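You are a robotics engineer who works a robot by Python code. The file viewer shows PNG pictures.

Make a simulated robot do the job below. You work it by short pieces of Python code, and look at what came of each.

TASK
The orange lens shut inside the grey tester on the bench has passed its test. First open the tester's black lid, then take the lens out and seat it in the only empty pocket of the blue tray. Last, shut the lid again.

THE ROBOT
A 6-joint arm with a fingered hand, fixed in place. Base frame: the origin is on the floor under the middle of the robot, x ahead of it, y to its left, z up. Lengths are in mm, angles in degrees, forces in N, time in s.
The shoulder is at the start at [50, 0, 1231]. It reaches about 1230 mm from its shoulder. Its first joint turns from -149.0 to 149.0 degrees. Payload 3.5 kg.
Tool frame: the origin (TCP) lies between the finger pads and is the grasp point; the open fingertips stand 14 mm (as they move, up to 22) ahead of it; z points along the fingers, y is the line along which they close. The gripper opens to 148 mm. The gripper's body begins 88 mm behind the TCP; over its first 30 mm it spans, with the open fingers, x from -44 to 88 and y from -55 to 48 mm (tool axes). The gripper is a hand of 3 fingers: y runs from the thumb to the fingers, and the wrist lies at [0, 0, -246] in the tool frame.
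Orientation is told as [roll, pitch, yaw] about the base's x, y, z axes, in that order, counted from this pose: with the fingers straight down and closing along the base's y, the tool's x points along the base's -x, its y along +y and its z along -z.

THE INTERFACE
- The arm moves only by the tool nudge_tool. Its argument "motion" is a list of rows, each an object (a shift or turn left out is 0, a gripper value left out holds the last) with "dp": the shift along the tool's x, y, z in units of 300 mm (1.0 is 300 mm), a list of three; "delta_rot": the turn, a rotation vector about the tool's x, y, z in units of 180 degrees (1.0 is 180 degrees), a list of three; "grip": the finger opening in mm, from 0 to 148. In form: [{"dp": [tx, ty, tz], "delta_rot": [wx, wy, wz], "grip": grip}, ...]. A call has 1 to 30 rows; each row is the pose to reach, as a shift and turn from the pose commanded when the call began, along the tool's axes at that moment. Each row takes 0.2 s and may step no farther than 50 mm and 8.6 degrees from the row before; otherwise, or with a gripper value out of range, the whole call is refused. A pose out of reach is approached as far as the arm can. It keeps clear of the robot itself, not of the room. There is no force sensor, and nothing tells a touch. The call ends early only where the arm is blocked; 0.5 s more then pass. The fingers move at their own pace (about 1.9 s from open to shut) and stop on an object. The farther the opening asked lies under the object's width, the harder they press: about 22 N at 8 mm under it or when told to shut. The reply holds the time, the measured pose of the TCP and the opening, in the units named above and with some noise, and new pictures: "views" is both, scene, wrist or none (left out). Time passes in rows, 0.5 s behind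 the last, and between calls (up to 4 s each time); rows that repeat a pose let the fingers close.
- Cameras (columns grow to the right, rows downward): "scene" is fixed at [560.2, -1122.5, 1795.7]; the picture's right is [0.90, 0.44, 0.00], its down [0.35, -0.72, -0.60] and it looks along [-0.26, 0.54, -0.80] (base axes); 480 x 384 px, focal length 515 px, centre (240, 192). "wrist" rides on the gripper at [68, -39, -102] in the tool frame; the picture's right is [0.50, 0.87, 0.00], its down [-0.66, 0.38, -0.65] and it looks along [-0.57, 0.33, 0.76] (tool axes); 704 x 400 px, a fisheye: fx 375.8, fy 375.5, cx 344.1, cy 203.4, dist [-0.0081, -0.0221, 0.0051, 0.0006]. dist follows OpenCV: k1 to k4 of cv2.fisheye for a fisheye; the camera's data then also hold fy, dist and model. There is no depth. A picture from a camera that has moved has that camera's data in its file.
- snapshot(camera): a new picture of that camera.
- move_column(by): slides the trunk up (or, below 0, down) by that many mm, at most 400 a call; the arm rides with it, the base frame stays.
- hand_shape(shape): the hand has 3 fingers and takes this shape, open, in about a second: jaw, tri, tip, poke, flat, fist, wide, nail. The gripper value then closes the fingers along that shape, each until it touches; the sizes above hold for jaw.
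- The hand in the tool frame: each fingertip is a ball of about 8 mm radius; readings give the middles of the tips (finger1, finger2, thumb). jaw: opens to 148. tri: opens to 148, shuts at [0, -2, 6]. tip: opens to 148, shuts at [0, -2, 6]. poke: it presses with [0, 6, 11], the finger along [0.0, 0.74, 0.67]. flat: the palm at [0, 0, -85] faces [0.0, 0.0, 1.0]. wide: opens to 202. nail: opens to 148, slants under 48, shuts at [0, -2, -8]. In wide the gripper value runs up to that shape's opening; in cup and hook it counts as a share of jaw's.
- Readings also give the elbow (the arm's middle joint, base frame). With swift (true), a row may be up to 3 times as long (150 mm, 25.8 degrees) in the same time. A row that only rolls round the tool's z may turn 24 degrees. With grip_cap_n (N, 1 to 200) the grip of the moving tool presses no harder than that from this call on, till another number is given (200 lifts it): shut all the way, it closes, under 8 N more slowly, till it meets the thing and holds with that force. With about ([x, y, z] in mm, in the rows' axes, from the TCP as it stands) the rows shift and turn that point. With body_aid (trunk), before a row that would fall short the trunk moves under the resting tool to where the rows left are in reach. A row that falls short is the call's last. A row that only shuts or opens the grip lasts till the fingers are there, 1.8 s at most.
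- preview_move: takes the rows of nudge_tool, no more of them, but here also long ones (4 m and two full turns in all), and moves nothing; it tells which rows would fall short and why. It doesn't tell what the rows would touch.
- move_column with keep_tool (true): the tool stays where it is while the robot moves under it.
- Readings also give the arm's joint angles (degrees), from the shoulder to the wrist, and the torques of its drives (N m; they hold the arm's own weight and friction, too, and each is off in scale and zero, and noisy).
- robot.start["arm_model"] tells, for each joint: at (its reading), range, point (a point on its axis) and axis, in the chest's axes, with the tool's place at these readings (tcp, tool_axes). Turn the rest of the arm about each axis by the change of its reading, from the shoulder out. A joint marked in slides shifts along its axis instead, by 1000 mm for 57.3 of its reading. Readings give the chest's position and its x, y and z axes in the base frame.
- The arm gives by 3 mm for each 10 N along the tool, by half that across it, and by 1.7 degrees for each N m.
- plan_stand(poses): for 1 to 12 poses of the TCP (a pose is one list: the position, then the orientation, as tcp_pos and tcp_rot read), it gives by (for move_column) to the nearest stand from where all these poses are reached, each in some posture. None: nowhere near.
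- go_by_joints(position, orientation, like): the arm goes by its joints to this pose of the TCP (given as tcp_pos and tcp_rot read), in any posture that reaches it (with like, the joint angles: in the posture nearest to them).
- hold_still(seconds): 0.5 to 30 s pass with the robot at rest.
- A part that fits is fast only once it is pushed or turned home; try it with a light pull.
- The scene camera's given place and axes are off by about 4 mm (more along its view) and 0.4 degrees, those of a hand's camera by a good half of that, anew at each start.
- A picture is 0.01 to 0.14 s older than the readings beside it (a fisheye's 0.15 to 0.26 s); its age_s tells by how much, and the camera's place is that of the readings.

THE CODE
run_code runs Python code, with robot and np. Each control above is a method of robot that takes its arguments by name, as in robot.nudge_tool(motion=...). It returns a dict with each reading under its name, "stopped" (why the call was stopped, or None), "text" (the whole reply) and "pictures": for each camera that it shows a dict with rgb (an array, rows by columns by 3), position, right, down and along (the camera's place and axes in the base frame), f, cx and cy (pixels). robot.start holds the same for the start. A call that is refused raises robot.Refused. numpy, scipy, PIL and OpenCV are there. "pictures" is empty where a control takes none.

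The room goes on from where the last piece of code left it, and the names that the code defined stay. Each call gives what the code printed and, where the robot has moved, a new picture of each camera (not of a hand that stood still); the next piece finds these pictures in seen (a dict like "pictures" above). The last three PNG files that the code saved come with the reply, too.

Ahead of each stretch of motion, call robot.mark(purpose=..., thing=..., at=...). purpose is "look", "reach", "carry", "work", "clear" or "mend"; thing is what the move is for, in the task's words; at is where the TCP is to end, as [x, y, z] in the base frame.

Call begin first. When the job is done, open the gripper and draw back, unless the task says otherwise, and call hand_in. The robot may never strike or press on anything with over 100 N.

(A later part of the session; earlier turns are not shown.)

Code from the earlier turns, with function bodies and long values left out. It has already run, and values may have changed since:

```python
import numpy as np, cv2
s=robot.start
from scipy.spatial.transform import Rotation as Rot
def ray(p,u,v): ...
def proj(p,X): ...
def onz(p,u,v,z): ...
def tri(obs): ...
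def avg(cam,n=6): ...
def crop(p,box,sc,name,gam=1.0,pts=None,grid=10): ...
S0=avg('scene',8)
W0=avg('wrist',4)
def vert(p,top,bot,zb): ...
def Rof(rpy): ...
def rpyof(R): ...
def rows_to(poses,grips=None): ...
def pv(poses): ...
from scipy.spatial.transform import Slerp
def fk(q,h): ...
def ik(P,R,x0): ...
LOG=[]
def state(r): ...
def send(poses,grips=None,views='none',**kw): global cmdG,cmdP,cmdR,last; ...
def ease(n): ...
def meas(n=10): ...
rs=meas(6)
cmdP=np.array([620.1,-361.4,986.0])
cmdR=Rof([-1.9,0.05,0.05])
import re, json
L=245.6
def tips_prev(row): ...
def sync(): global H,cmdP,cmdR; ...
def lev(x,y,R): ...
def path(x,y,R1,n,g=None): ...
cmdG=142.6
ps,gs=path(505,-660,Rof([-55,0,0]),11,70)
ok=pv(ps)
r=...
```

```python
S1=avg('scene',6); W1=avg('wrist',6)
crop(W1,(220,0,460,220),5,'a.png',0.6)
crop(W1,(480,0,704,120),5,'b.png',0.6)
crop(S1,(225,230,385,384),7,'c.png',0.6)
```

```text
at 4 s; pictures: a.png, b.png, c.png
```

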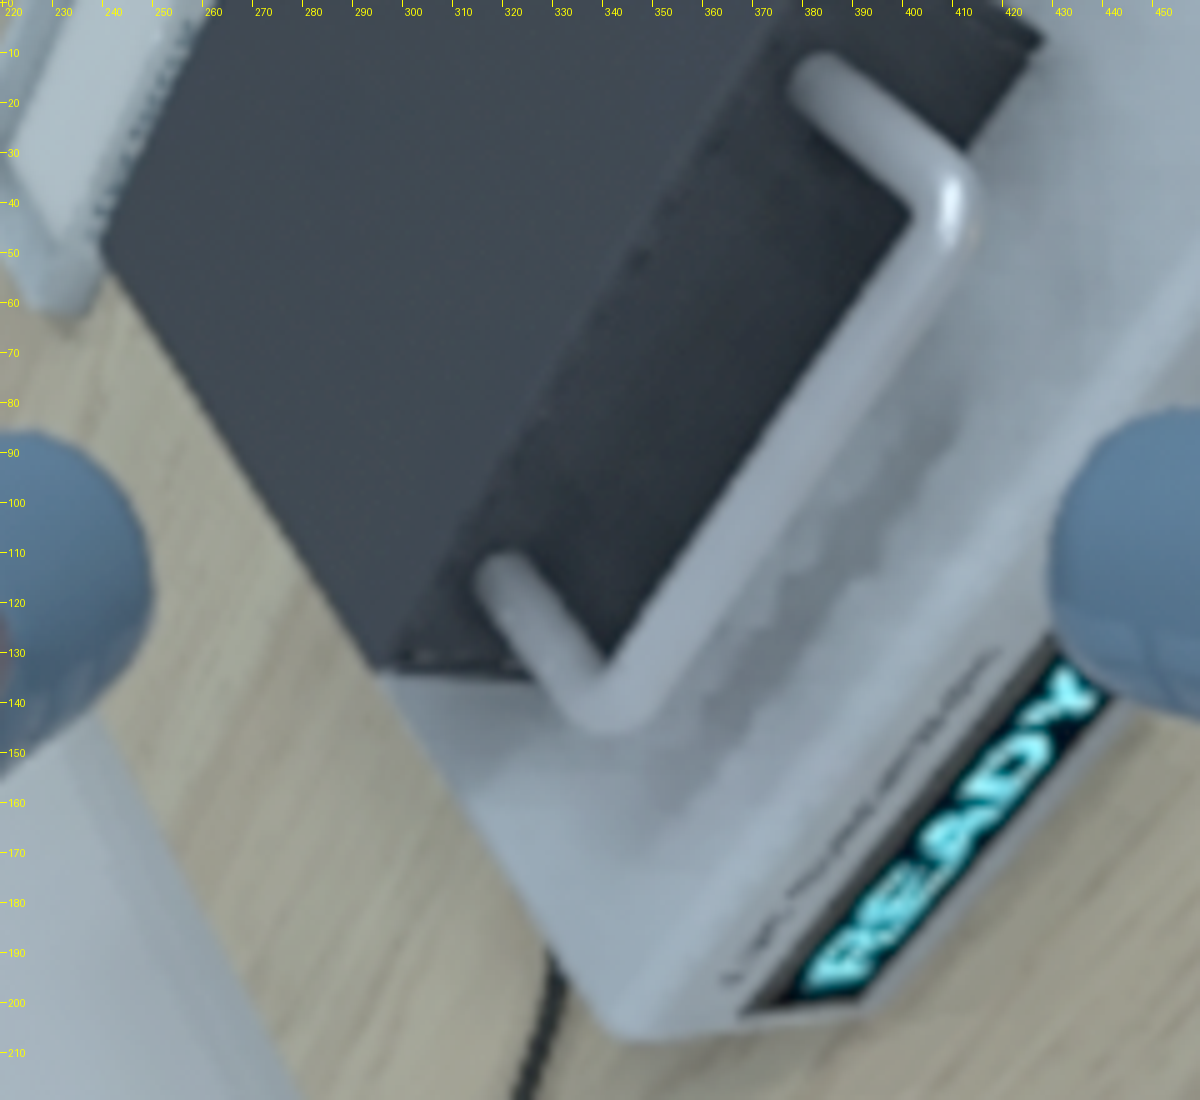

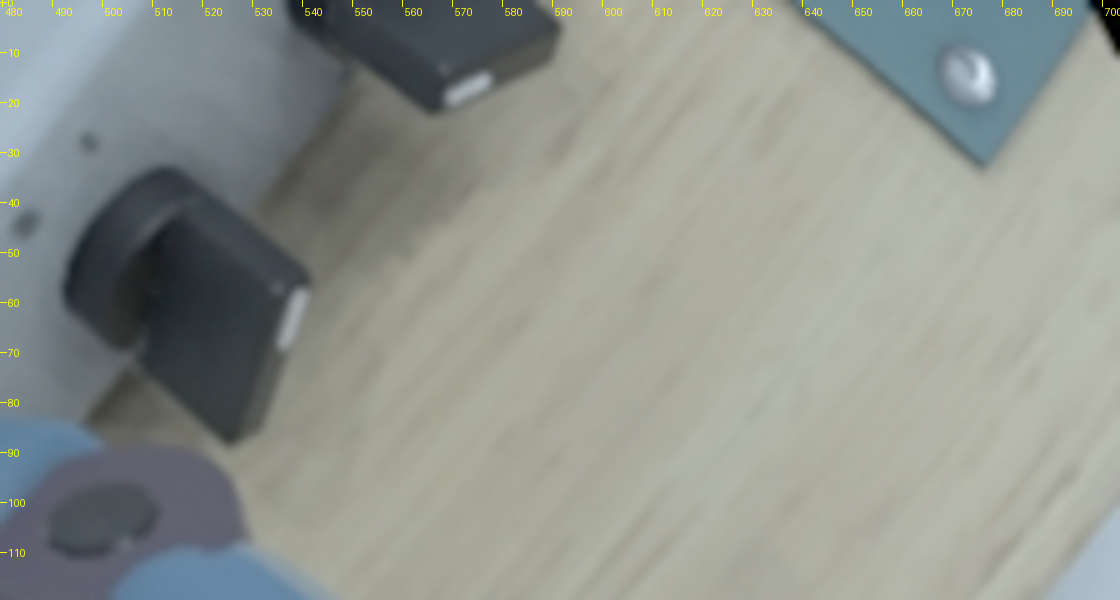

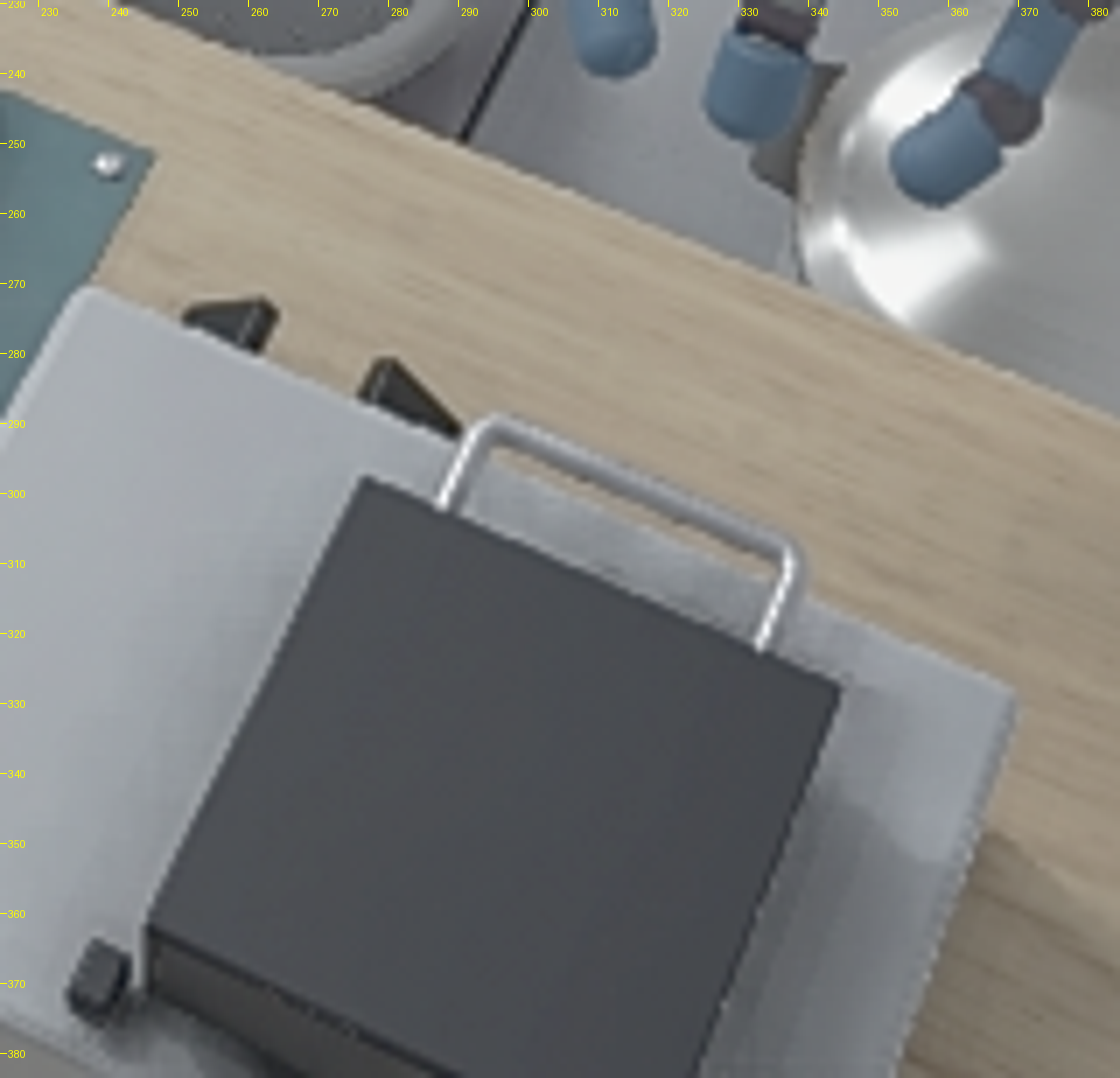

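```python
obs={'hL':((295,290.8),(408.5,41)),'hR':((337.8,309),(341,139.5)),'lidFR':((344.6,327.5),(294,133.5)),'bodyFR':((369,328.5),(345,205)),
'screw':((239.8,252.8),(673,14.5)),'mat':((246.5,251.3),(676.5,33)),'bench':((466.5,324),(376,379))}
for k,(a,b) in obs.items(): print(k,*tri([(S1,*a),(W1,*b)]))
def tipsw(r): return np.array(r['tcp_pos'])+np.array(r['fingertips'])@Rof(r['tcp_rot']).T
T=tipsw(last);print(T)
print([proj(S1,t) for t in T],[proj(W1,t) for t in T])
crop(S1,(295,200,385,270),10,'a.png',0.6,[proj(S1,t) for t in T])
crop(W1,(150,60,540,320),3,'b.png',0.6,[proj(W1,t) for t in T],20)
```

```text
hL [ 473.3 -736.9 1006.5] [1.4 1.4]
hR [ 550.  -736.4 1007.1] [0. 0.]
lidFR [ 570.8 -766.2 1018.1] [0.7 0.7]
bodyFR [ 608.6 -727.1  968.1] [0.5 0.5]
screw [ 328.5 -653.   896.4] [3.1 3.1]
mat [ 338.6 -643.2  894.8] [3.1 3.1]
bench [ 772.9 -600.9  889.9] [2.1 2.1]
[[ 468.8 -652.2 1069.1]
 [ 542.3 -652.7 1069.4]
 [ 506.4 -689.4 1121.1]]
[array([314.2, 231.1]), array([356.4, 247.9]), array([332.4, 240.3])] [array([454.8, 121. ]), array([341.8, 251.6]), array([229.8, 121.6])]
at 4 s; pictures: a.png, b.png
```

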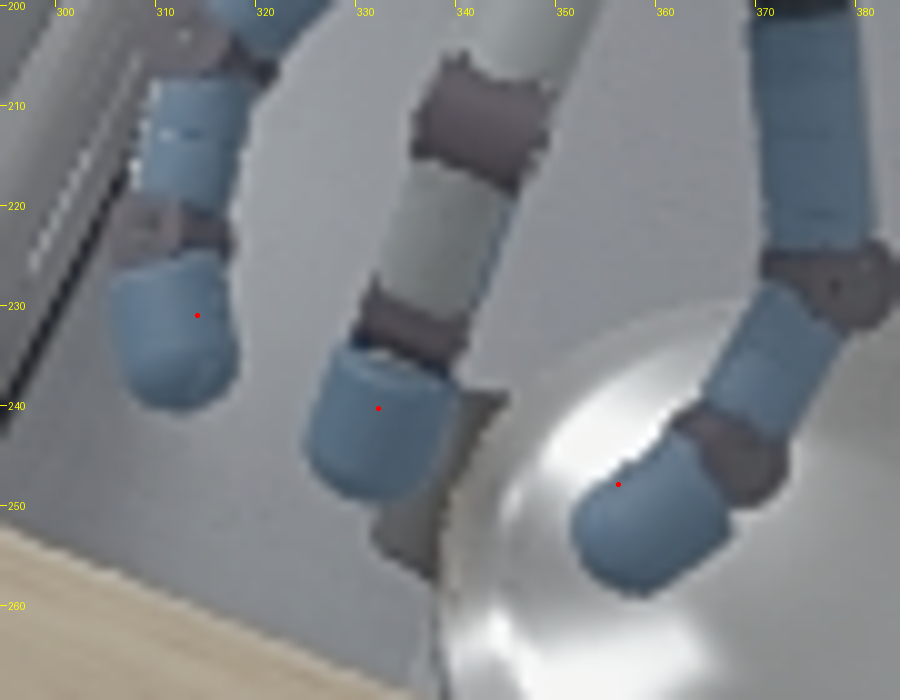

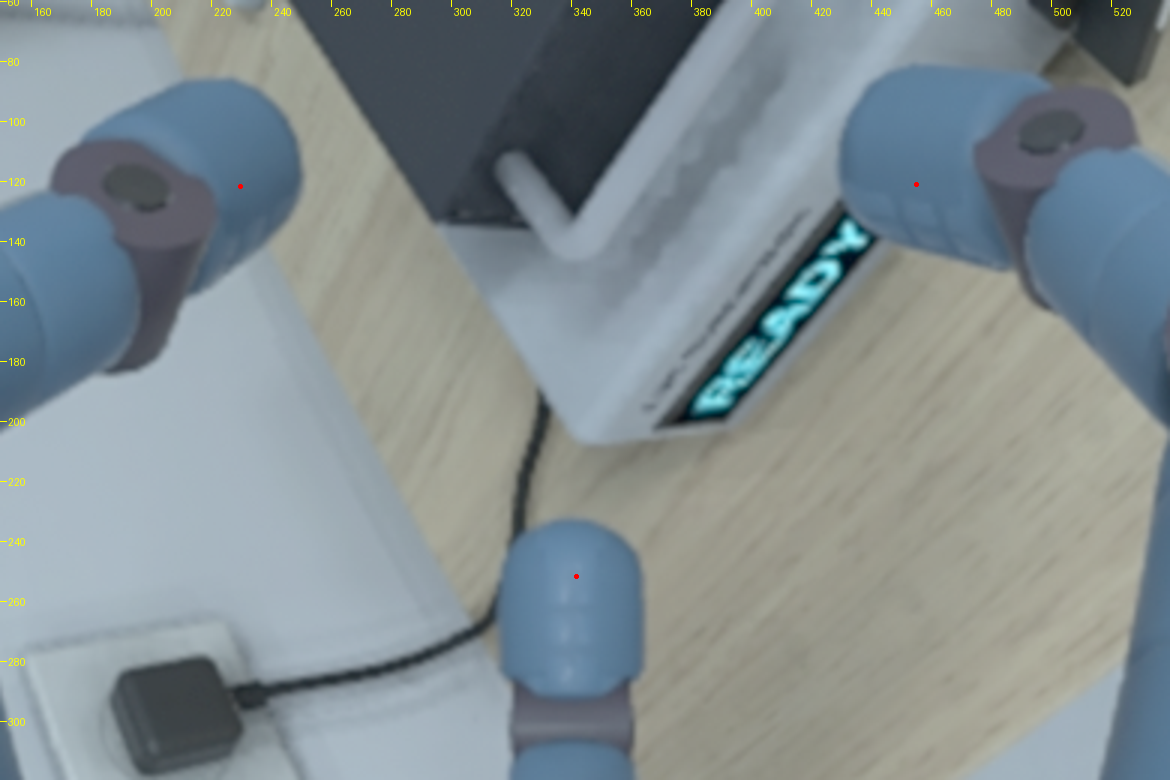

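```python
crop(S0,(222,350,262,384),24,'a.png',0.5,grid=2)
for z in [968,975,982]:
    print(z,[onz(S1,u,v,z) for u,v in [(236.5,375.5),(233.8,372),(241,374),(238.5,364),(243,366.5),(234.5,370),(240,372),(245.8,371.5)]])
print('lid top',[onz(S1,u,v,1018.1) for u,v in [(276.5,297.5),(344.6,327.5),(245.5,361.5)]])
print('leg roots',[ (lambda o,d:o+d*(-766-o[1])/d[1])(*ray(W1,u,v)) for u,v in [(384,16),(320.5,116),(428,8)]])
Rm=Rof(last['tcp_rot']);Pm=np.array(last['tcp_pos'])
for u,v in [(195,122),(94,163),(220,116)]:
    o,d=ray(W1,u,v);o=Rm.T@(o-Pm);d=Rm.T@d
    print([o+d*(x-o[0])/d[0] for x in (9,0)])
print(onz(W1,239,50,1018))
```

```text
968 [array([ 442.9, -894.3,  968. ]), array([ 436.6, -891.3,  968. ]), array([ 448.3, -889.1,  968. ]), array([ 437.7, -876.6,  968. ]), array([ 446., -877.,  968.]), array([ 436.2, -888. ,  968. ]), array([ 445.5, -887. ,  968. ]), array([ 453.4, -882.2,  968. ])]
975 [array([ 443.9, -896.3,  975. ]), array([ 437.6, -893.2,  975. ]), array([ 449.2, -891.1,  975. ]), array([ 438.8, -878.7,  975. ]), array([ 446.9, -879.1,  975. ]), array([ 437.2, -890. ,  975. ]), array([ 446.4, -889. ,  975. ]), array([ 454.3, -884.2,  975. ])]
982 [array([ 444.9, -898.2,  982. ]), array([ 438.7, -895.2,  982. ]), array([ 450.2, -893. ,  982. ]), array([ 439.8, -880.7,  982. ]), array([ 447.9, -881.2,  982. ]), array([ 438.3, -891.9,  982. ]), array([ 447.4, -891. ,  982. ]), array([ 455.2, -886.3,  982. ])]
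lid top [array([ 453.2, -766.6, 1018.1]), array([ 570.2, -766.6, 1018.1]), array([ 453. , -883.4, 1018.1])]
leg roots [array([ 470., -766., 1005.]), array([ 553.9, -766. , 1004.3]), array([ 451.1, -766. ,  974.2])]
[array([  9. , -50.8, -16.1]), array([  0. , -52.6,  -3. ])]
[array([  9. , -65.9, -45.1]), array([  0. , -70.1, -36.5])]
[array([  9. , -45.5,  -8.3]), array([  0. , -46.6,   6. ])]
[ 572.8 -887.2 1018. ]
at 4 s; pictures: a.png
```

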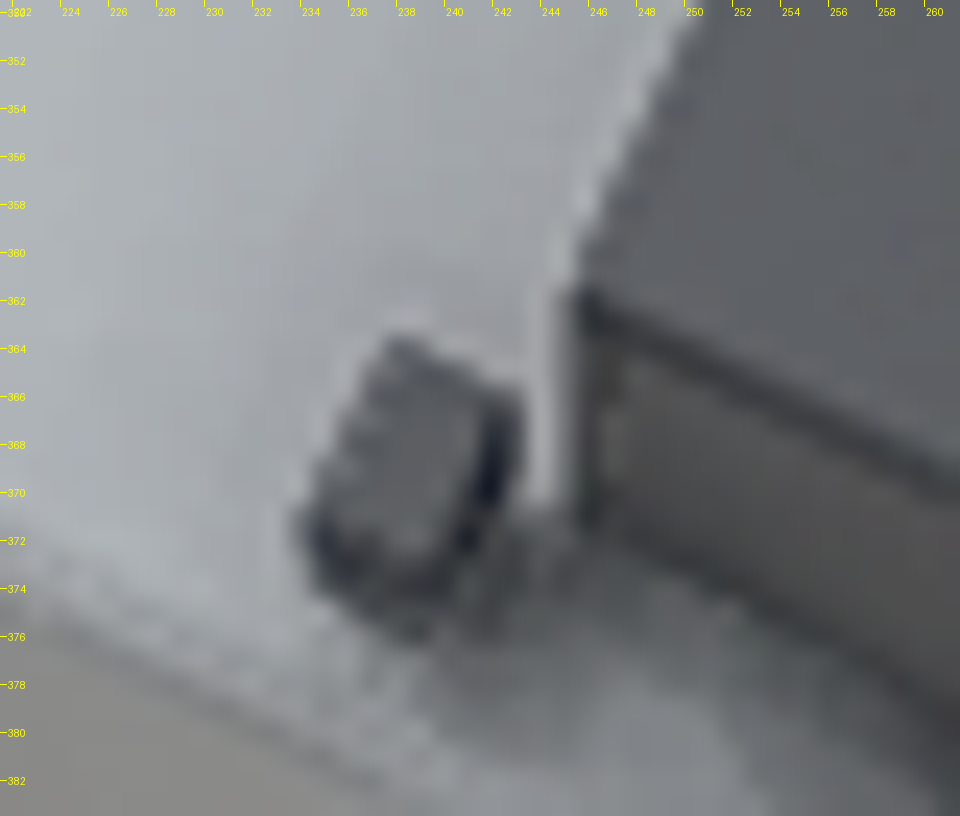

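```python
def col(by,**kw):
    global cmdP,H,last
    r=robot.move_column(by=float(by),**kw); last=r; LOG.append(r); state(r); sync(); return r
robot.mark(purpose='reach',thing="the tester's black lid (handle)",at=[505,-660,1048.2])
r=col(-42)
S2=avg('scene',4); W2=avg('wrist',6); L2=last
pts=[proj(W2,X) for X in [(473.3,-736.7,1006.8),(550,-736.7,1006.8),(570.8,-766.2,1018.1),(608.6,-727.1,968.1),(470,-766,1005),(553.9,-766,1004.3)]]
print(pts)
crop(W2,(220,0,460,220),5,'a.png',0.6,pts)
```

```text
t 4.9 tcp [504.6, -659.6, 1048.6] [-54.8, -0.1, 0.2] w 69.5 q [45.3, 0.0, 5.9, 5.9, -44.7, -54.2, -120.3] chest [-0.6, -0.2, 1190.7] stopped None
cmd [ 505.4 -660.1 1047.8] [-55.12, -0.01, 0.01] H 1188.29
[array([359.8,  25.8]), array([291.9, 137.4]), array([245.2, 130.9]), array([306.1, 208.9]), array([337.1,  -2.2]), array([273.4, 112.2])]
at 5 s; pictures: scene, wrist, a.png
```

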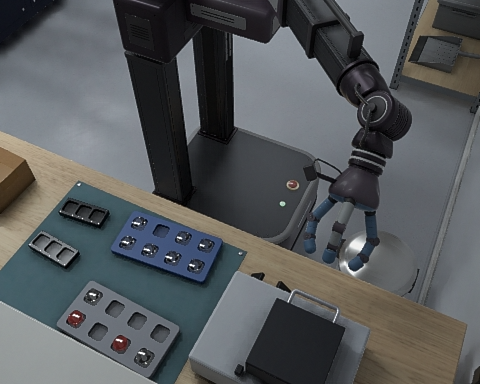

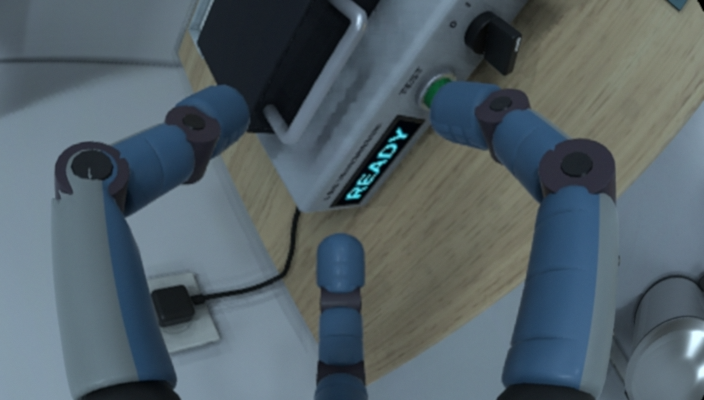

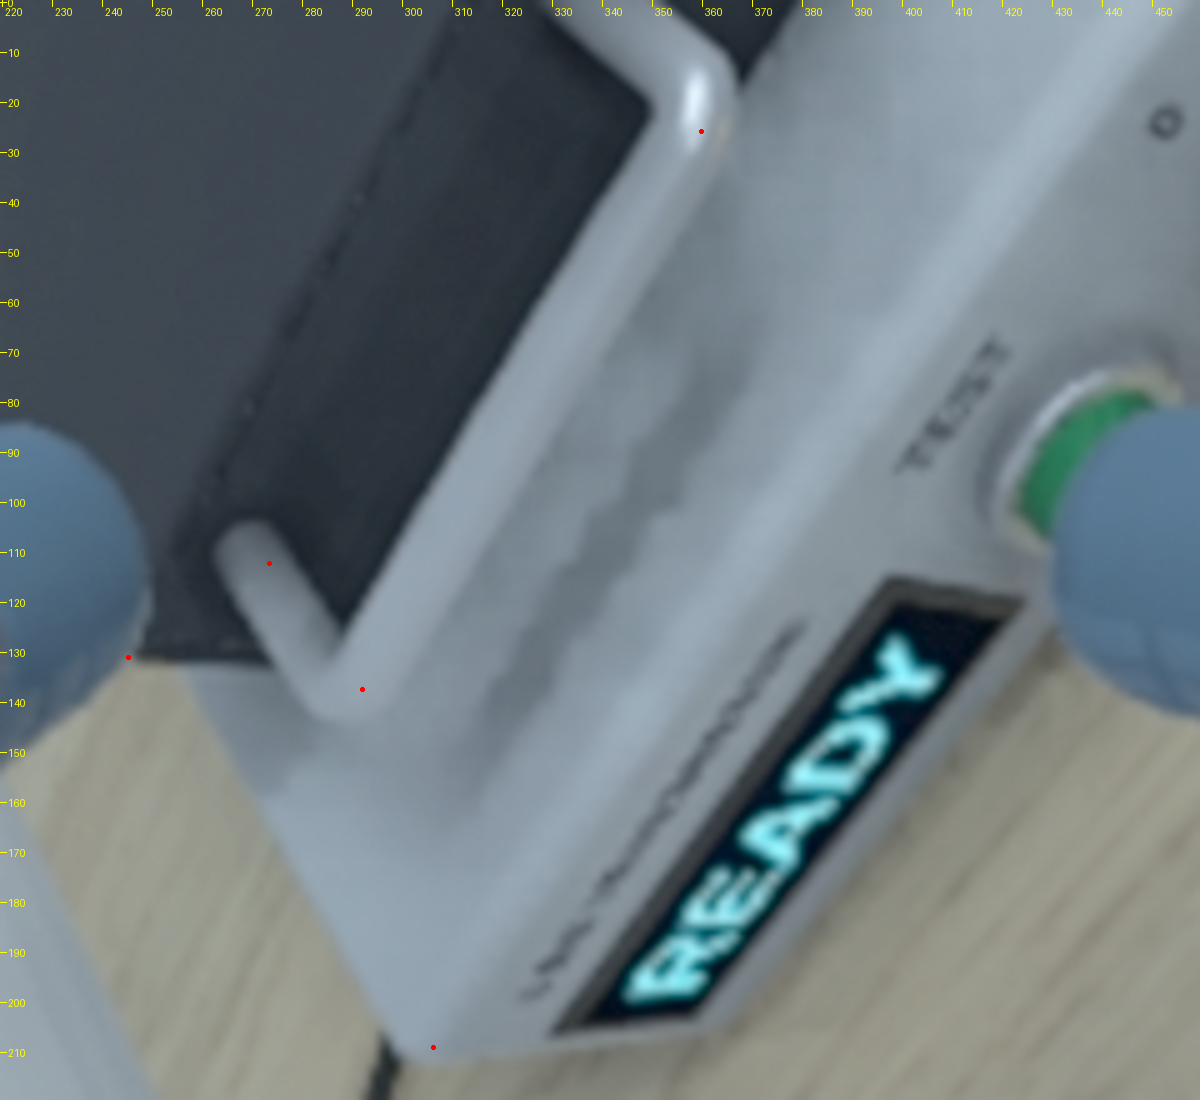

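```python
for k,a,b,c in [('hL',(408.5,41),(358.5,20.5),(295,290.8)),('hR',(341,139.5),(289,137),(337.8,309)),('root',(320.5,116),(268.5,110),None),('disp',(367,202.5),(329.5,206.5),None),('body',(345,205),(304,209.5),(369,328.5))]:
    X,e=tri([(W1,*a),(W2,*b)]); print(k,X,e, None if c is None else (proj(S1,X)-c, tri([(W1,*a),(W2,*b),(S1,*c)])))
print(W1['position'],W2['position'],np.round(W1['along'],4).tolist(),np.round(W2['along'],4).tolist())
for W in (W0,W1,W2):
    print(np.round([W['position']],2).tolist())
# wrist camera mount in the tool frame
Rm=Rof(s['tcp_rot']);print(Rm.T@(W0['position']-np.array(s['tcp_pos'])), np.round(Rm.T@W0['along'],4).tolist())
print(cmdR.T@(W2['position']-cmdP), np.round(cmdR.T@W2['along'],4).tolist())
```

```text
hL [ 469.6 -729.8 1016. ] [0.4 0.4] (array([-0.7, -7. ]), (array([ 472.6, -737.4, 1007.4]), array([1.1, 1.7, 2.1])))
hR [ 544.4 -729.8 1015.5] [0.2 0.2] (array([-1.1, -6.9]), (array([ 550. , -736.7, 1008. ]), array([0.8, 0.8, 0.1])))
root [ 542.9 -751.2 1020.1] [0.6 0.6] None
disp [ 597.4 -718.7  957.7] [0.1 0.1] None
body [ 602.  -721.8  976.8] [0.1 0.1] (array([-1.5, -6.5]), (array([ 608.7, -727.2,  968.9]), array([0.7, 0.8, 0.8])))
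[ 437.8 -599.4 1179. ] [ 436.7 -599.8 1139.7] [0.5693, -0.4293, -0.7012] [0.5697, -0.4274, -0.702]
[[557.4, -391.8, 1087.1]]
[[437.8, -599.4, 1179.0]]
[[436.7, -599.8, 1139.7]]
[  66.9  -37.9 -101.5] [-0.5655, 0.3274, 0.757]
[  68.6  -40.9 -102. ] [-0.5695, 0.3314, 0.7522]
at 5 s; pictures: none, as the robot has not moved
```

```python
for i in range(5):
    r=robot.snapshot(camera='wrist');p=r['pictures']['wrist'];print(r['text'],r['taken'],np.round(p['position'],2).tolist(),np.round(p['along'],4).tolist(),p['age_s'])
W2b=avg('wrist',6)
print(seen['wrist']['position'])
crop(W2b,(220,0,460,220),5,'a.png',0.6,pts)
```

```text
taken  [436.7, -599.8, 1139.7] [0.5697, -0.4274, -0.702] 0.219
taken  [436.7, -599.8, 1139.7] [0.5697, -0.4274, -0.702] 0.219
taken  [436.7, -599.8, 1139.7] [0.5697, -0.4274, -0.702] 0.219
taken  [436.7, -599.8, 1139.7] [0.5697, -0.4274, -0.702] 0.219
taken  [436.7, -599.8, 1139.7] [0.5697, -0.4274, -0.702] 0.219
[ 436.7 -599.8 1139.7]
at 5 s; pictures: a.png
```

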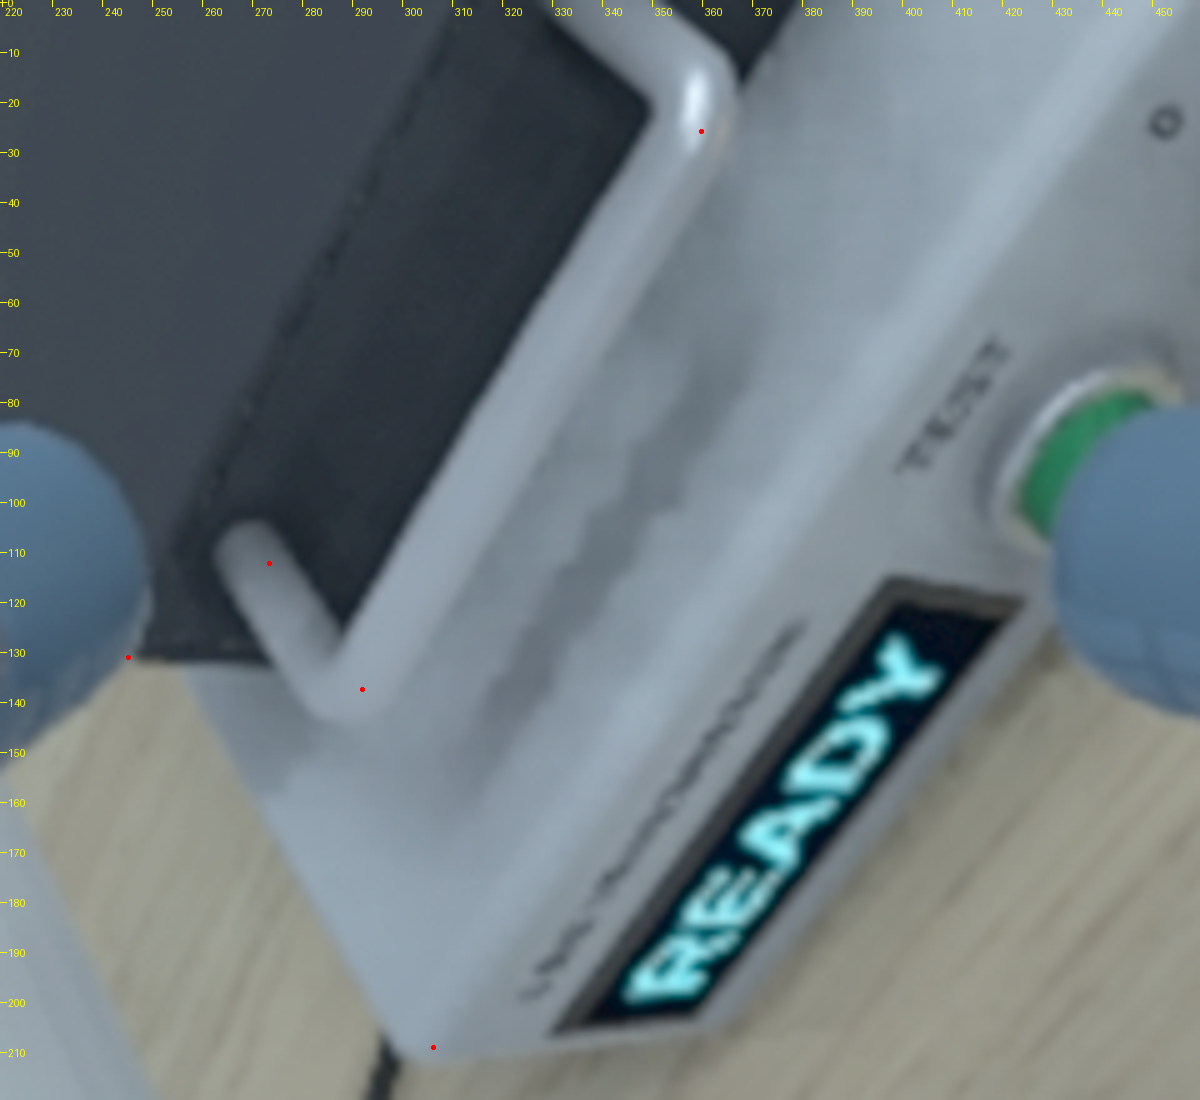

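```python
def pitched(x,y,z):
    e=np.degrees(np.arcsin((H-z)/L)); return (np.array([x,y,z],float),Rof([-(90-e),0,0]))
def bez(C,t):
    C=[np.array(c,float) for c in C]
    while len(C)>1: C=[a*(1-t)+b*t for a,b in zip(C[:-1],C[1:])]
    return C[0]
G=np.array([511.5,-731.1,1004.8])
C=[cmdP,[511.5,-690,1042],G+[0,17,19],G]
ts=ease(10)
ps=[pitched(*bez(C,t)) for t in ts]; gs=[max(30,70-40*(i+1)/5) for i in range(10)]
print(np.array([p for p,_ in ps]),gs);ok=pv(ps);print(ok)
if ok.startswith('every'):
    robot.mark(purpose='reach',thing="the tester's black lid (handle)",at=list(map(float,G)))
    r=send(ps,gs); print(r['fingertips'],r['joint torques'])
    S3=avg('scene',4); W3=avg('wrist',4)
    crop(W3,(200,0,500,260),4,'a.png',0.6,[proj(W3,[x,-736.5,1007]) for x in range(472,551,6)],20)
    crop(S3,(270,250,370,340),10,'b.png',0.6)
```

```text
[[ 506.3 -664.8 1046.8]
 [ 507.6 -672.1 1044.7]
 [ 508.9 -681.  1041.5]
 [ 510.  -690.7 1036.9]
 [ 510.7 -700.4 1031.3]
 [ 511.2 -709.5 1024.9]
 [ 511.4 -717.3 1018.5]
 [ 511.5 -723.7 1012.6]
 [ 511.5 -728.3 1007.8]
 [ 511.5 -731.1 1004.8]] [62.0, 54.0, 46.0, 38.0, 30, 30, 30, 30, 30, 30]
every row is in reach
t 7.4 tcp [511.7, -729.8, 1005.5] [-41.5, 0.1, -0.1] w 29.3 q [50.9, 0.0, 8.4, 8.4, -29.4, -59.1, -132.5] chest [-0.9, -1.2, 1189.0] stopped None
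err [0.2 1.3 0.7] [ 0.2  0.1 -0.1]
[[22.1, 12.8, 6.5], [-19.4, 12.2, 5.8], [-0.6, -23.1, 6.2]] [-0.04, -0.01, -0.24, -0.23, -0.45, 0.44, -0.01]
at 7 s; pictures: scene, wrist, a.png, b.png
```

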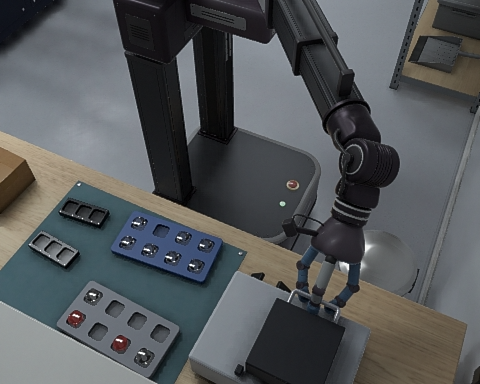

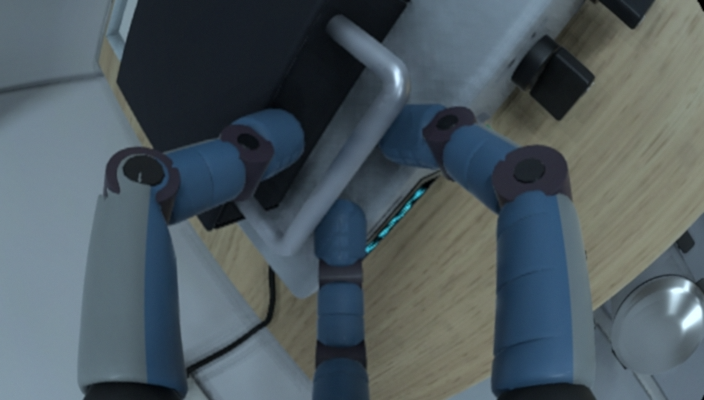

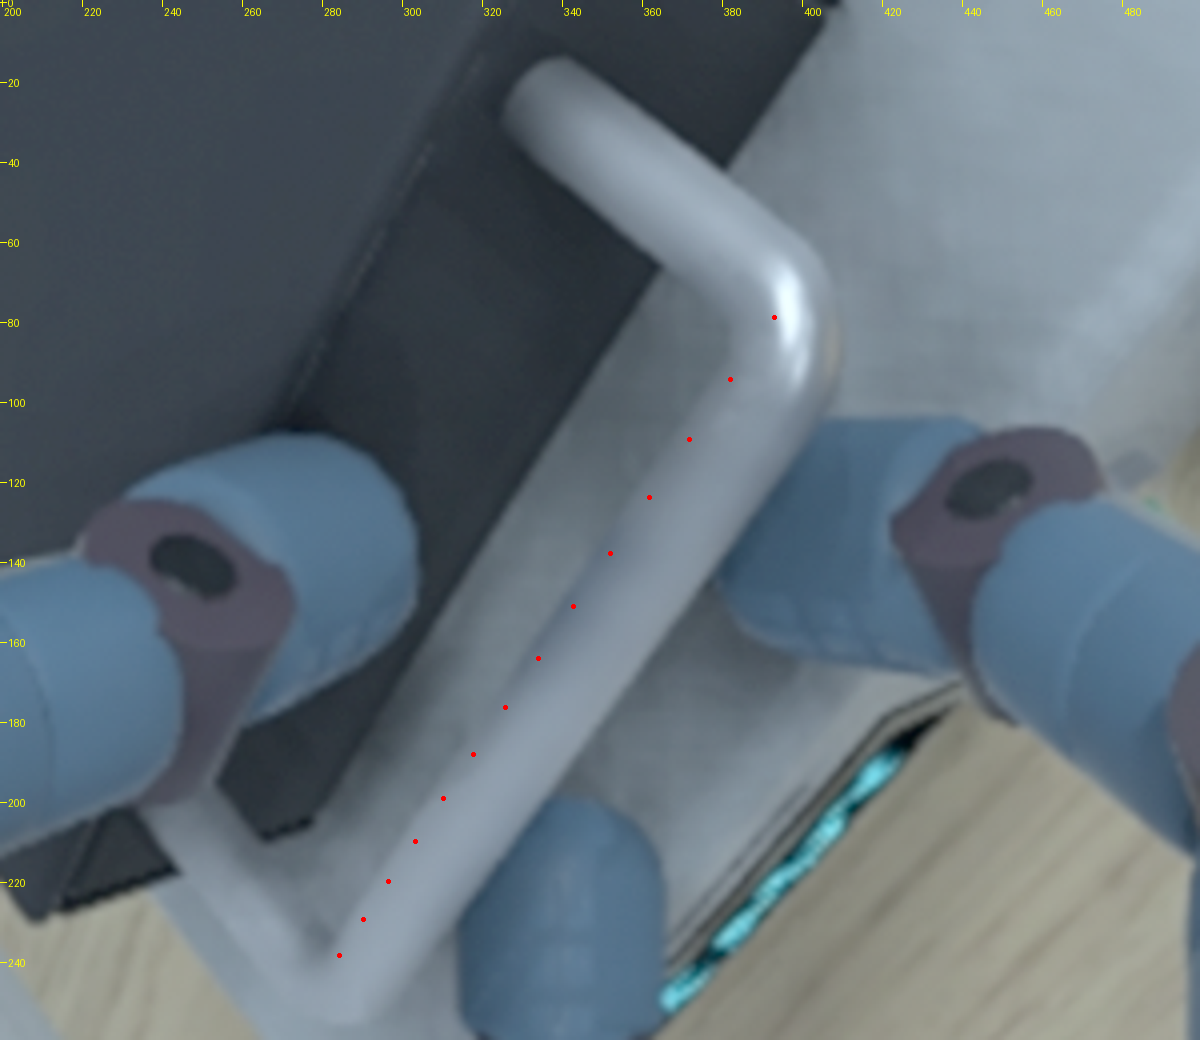

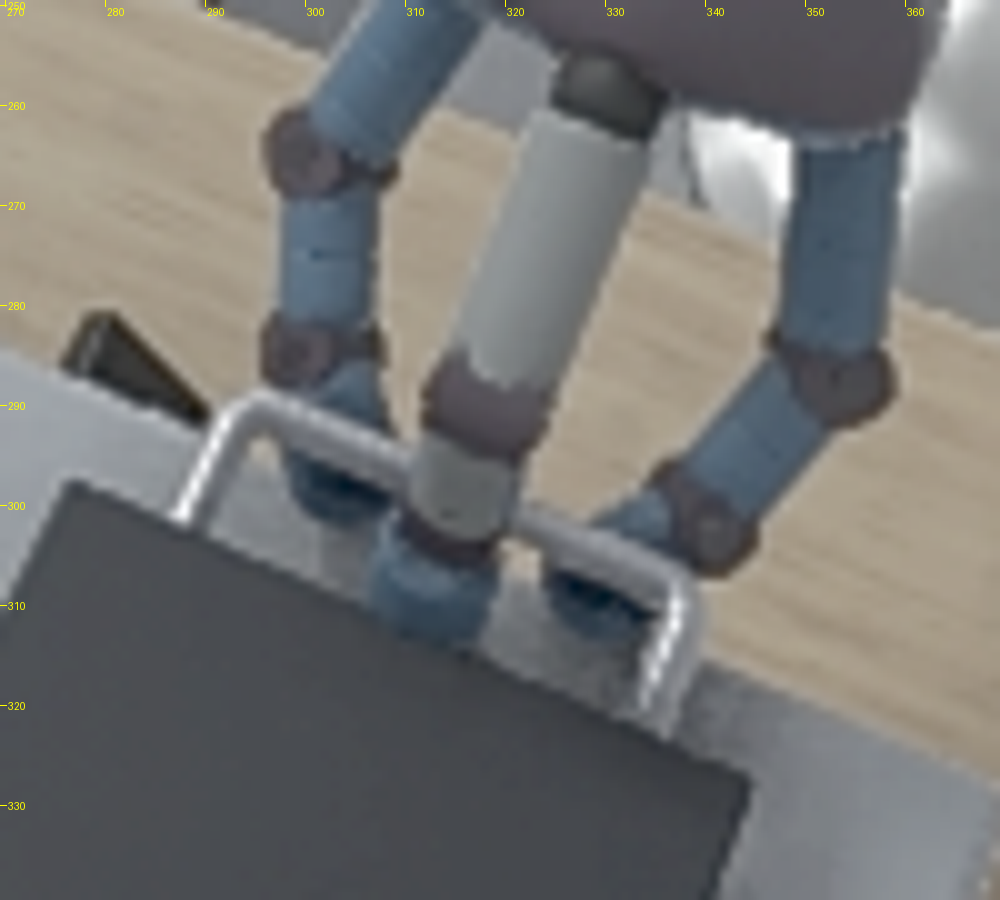

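```python
for k,a,b,c,d in [('hL',(408.5,41),(358.5,20.5),(295,290.8),(395,79)),('hR',(341,139.5),(289,137),(337.8,309),(284,245))]:
    X,e=tri([(W1,*a),(W2,*b),(S1,*c),(W3,*d)]); print(k,X,e,cmdR.T@(X-cmdP))
robot.mark(purpose='reach',thing="the tester's black lid (handle)",at=list(map(float,cmdP)))
r=send([(cmdP,cmdR)],[0],grip_cap_n=14); print(r['fingertips'],r['joint torques'])
W4=avg('wrist',4);crop(W4,(200,0,500,260),4,'a.png',0.6,None,20)
```

```text
hL [ 472.4 -737.  1007.2] [0.6 1.9 2.3 1.2] [39.1 -6.   2.2]
hR [ 550.1 -735.9 1008.4] [0.8 1.1 1.  1.8] [-38.6  -5.9   0.5]
t 9.2 tcp [511.2, -732.4, 1005.7] [-41.5, 0.1, -0.1] w 0.0 q [50.9, 0.0, 8.4, 8.4, -29.4, -59.1, -132.5] chest [-0.8, -1.6, 1189.0] stopped None
err [-0.3 -1.3  0.9] [ 0.2  0.1 -0.1]
[[5.5, 2.9, 5.4], [-5.8, 3.5, 5.9], [-0.4, -7.0, 4.7]] [-0.59, -0.01, -2.25, -2.09, -0.34, 0.33, -0.04]
at 9 s; pictures: scene, wrist, a.png
```

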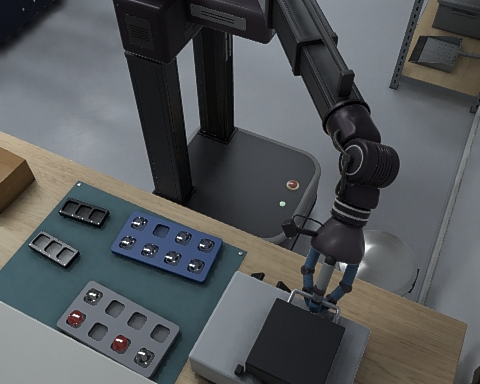

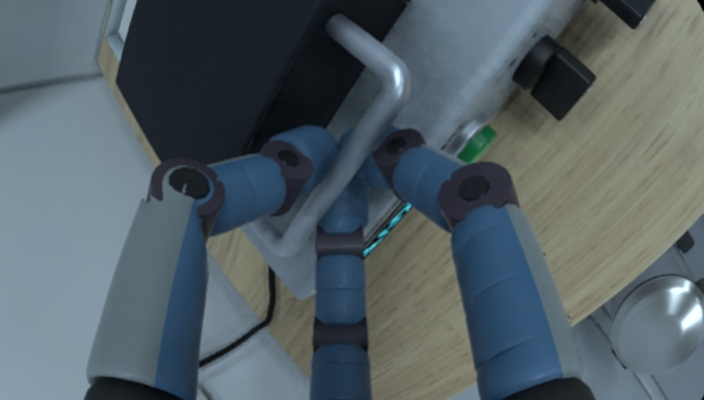

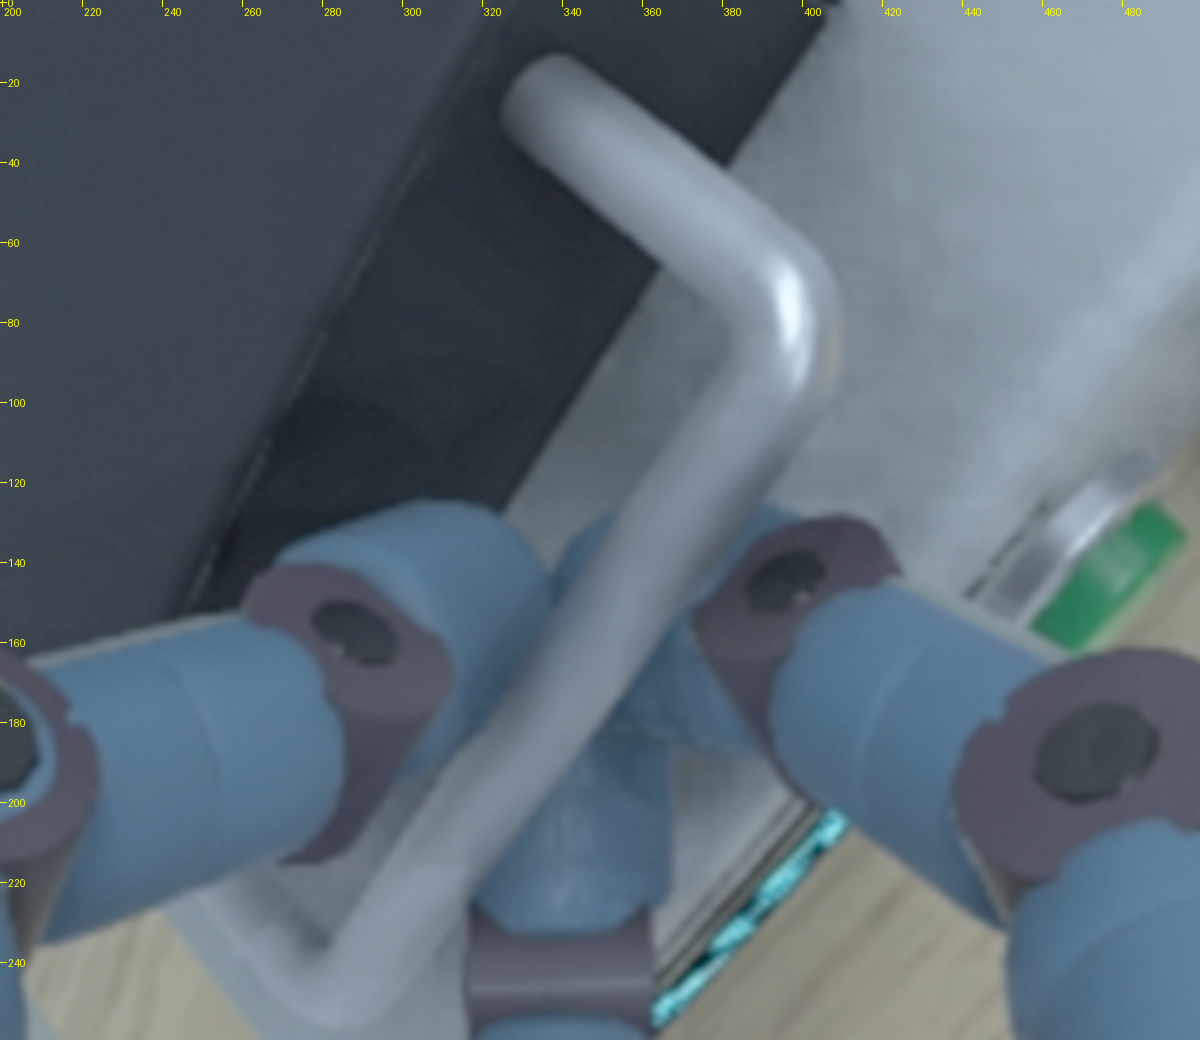

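```python
S4=avg('scene',4);crop(S4,(280,260,360,335),12,'a.png',0.6,[proj(S4,t) for t in tipsw(last)])
CAMP=np.array([68,-39,-102.]);CA=np.array([-0.5655,0.3265,0.7574]);CR=np.array([0.5,0.866,0]);CD=np.cross(CA,CR)
def toolcam(W):
    p=dict(W);p.update(position=CAMP,right=CR,down=CD,along=CA);return p
WT=toolcam(W4)
for nm,uvs in [('w69',[(195,122),(94,163)]),('w29',[(247.5,141),(144,168)]),('w0',[(288,158),(189,181)])]:
    for u,v in uvs:
        o,d=ray(WT,u,v);print(nm,o+d*(9-o[0])/d[0])
# bar corners at the known half length
for hl in (38.5,40,41):
  for (u,v),x in [((395,79),hl),((284,245),-hl)]:
    o,d=ray(WT,u,v);print(hl,o+d*(x-o[0])/d[0])
oa,da=ray(WT,395,79);ob,db=ray(WT,284,245)
for z in (-8,-4,0,4):
    A=oa+da*(z-oa[2])/da[2];B=ob+db*(z-ob[2])/db[2];print(z,A,B,np.linalg.norm(A-B))
print(last['text'])
```

```text
w69 [  9.  -51.5 -16.2]
w69 [  9.  -66.7 -45.6]
w29 [  9.  -35.8 -14.4]
w29 [  9.  -56.  -40.6]
w0 [  9.  -23.3 -13.9]
w0 [  9.  -45.2 -38.6]
38.5 [38.5 -3.9  6.6]
38.5 [-38.5  -5.2  -0.8]
40 [40.  -5.7  1.1]
40 [-40.   -4.7   0.6]
41 [41.  -6.9 -2.6]
41 [-41.   -4.4   1.5]
-8 [42.5 -8.6 -8. ] [-31.   -7.6  -8. ] 73.42779878309906
-4 [41.4 -7.3 -4. ] [-35.2  -6.2  -4. ] 76.55238596535858
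0 [40.3 -6.   0. ] [-39.4  -4.9   0. ] 79.67697314761814
4 [39.2 -4.7  4. ] [-43.6  -3.6   4. ] 82.80156032987765
time: 9.2
tcp_pos: [511.2, -732.4, 1005.7]
tcp_rot: [-41.5, 0.1, -0.1]
gripper_width: 0.0
shape: jaw
fingertips: [[5.5, 2.9, 5.4], [-5.8, 3.5, 5.9], [-0.4, -7.0, 4.7]]
joint angles: [50.9, 0.0, 8.4, 8.4, -29.4, -59.1, -132.5]
joint torques: [-0.59, -0.01, -2.25, -2.09, -0.34, 0.33, -0.04]
elbow: [449.6, -492.3, 1190.2]
joints allow a turn about the tool's z of: [300.0, -40.0]
trunk travel left (down, up): [-704.0, 266.0]
chest position: [-0.8, -1.6, 1189.0]
chest axes: [[1.0, -0.0001, -0.0001], [0.0001, 1.0, 0.0004], [0.0001, -0.0004, 1.0]]
at 9 s; pictures: a.png
```

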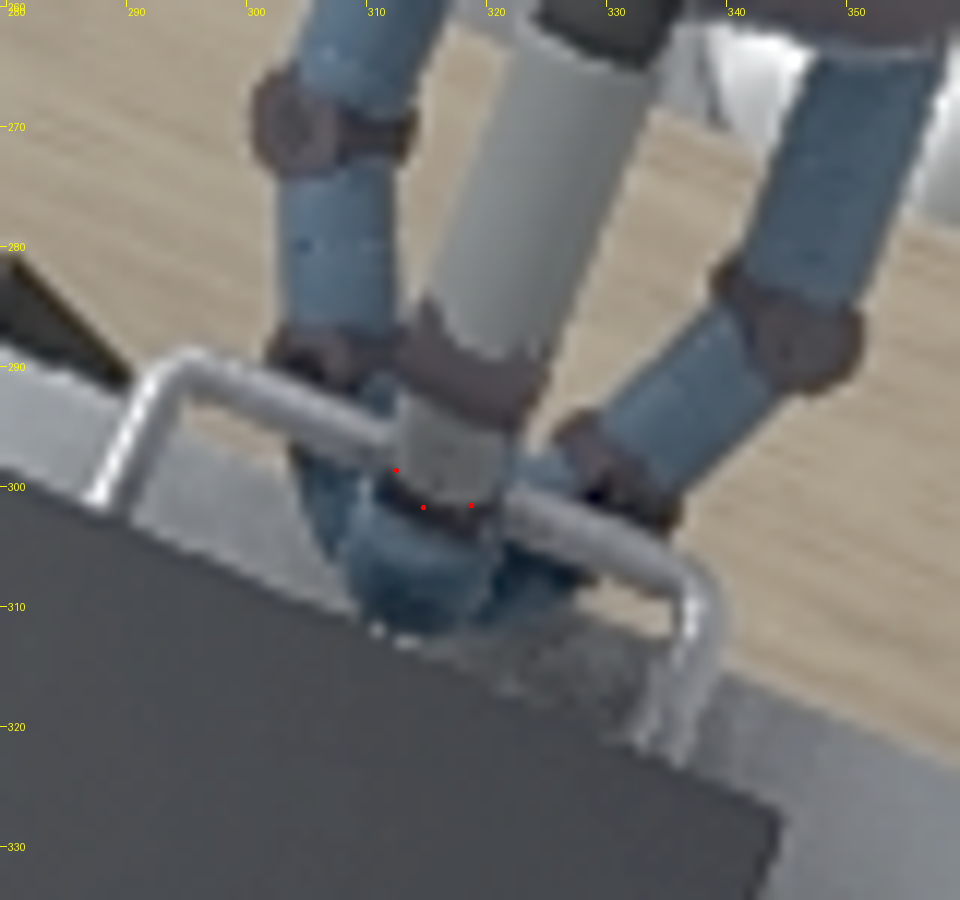

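```python
crop(W2,(380,0,704,200),4,'a.png',0.6,None,10)
crop(W3,(400,0,704,200),4,'b.png',0.6,None,10)
crop(W3,(80,0,400,320),4,'c.png',0.5,None,10)
```

```text
at 9 s; pictures: a.png, b.png, c.png
```

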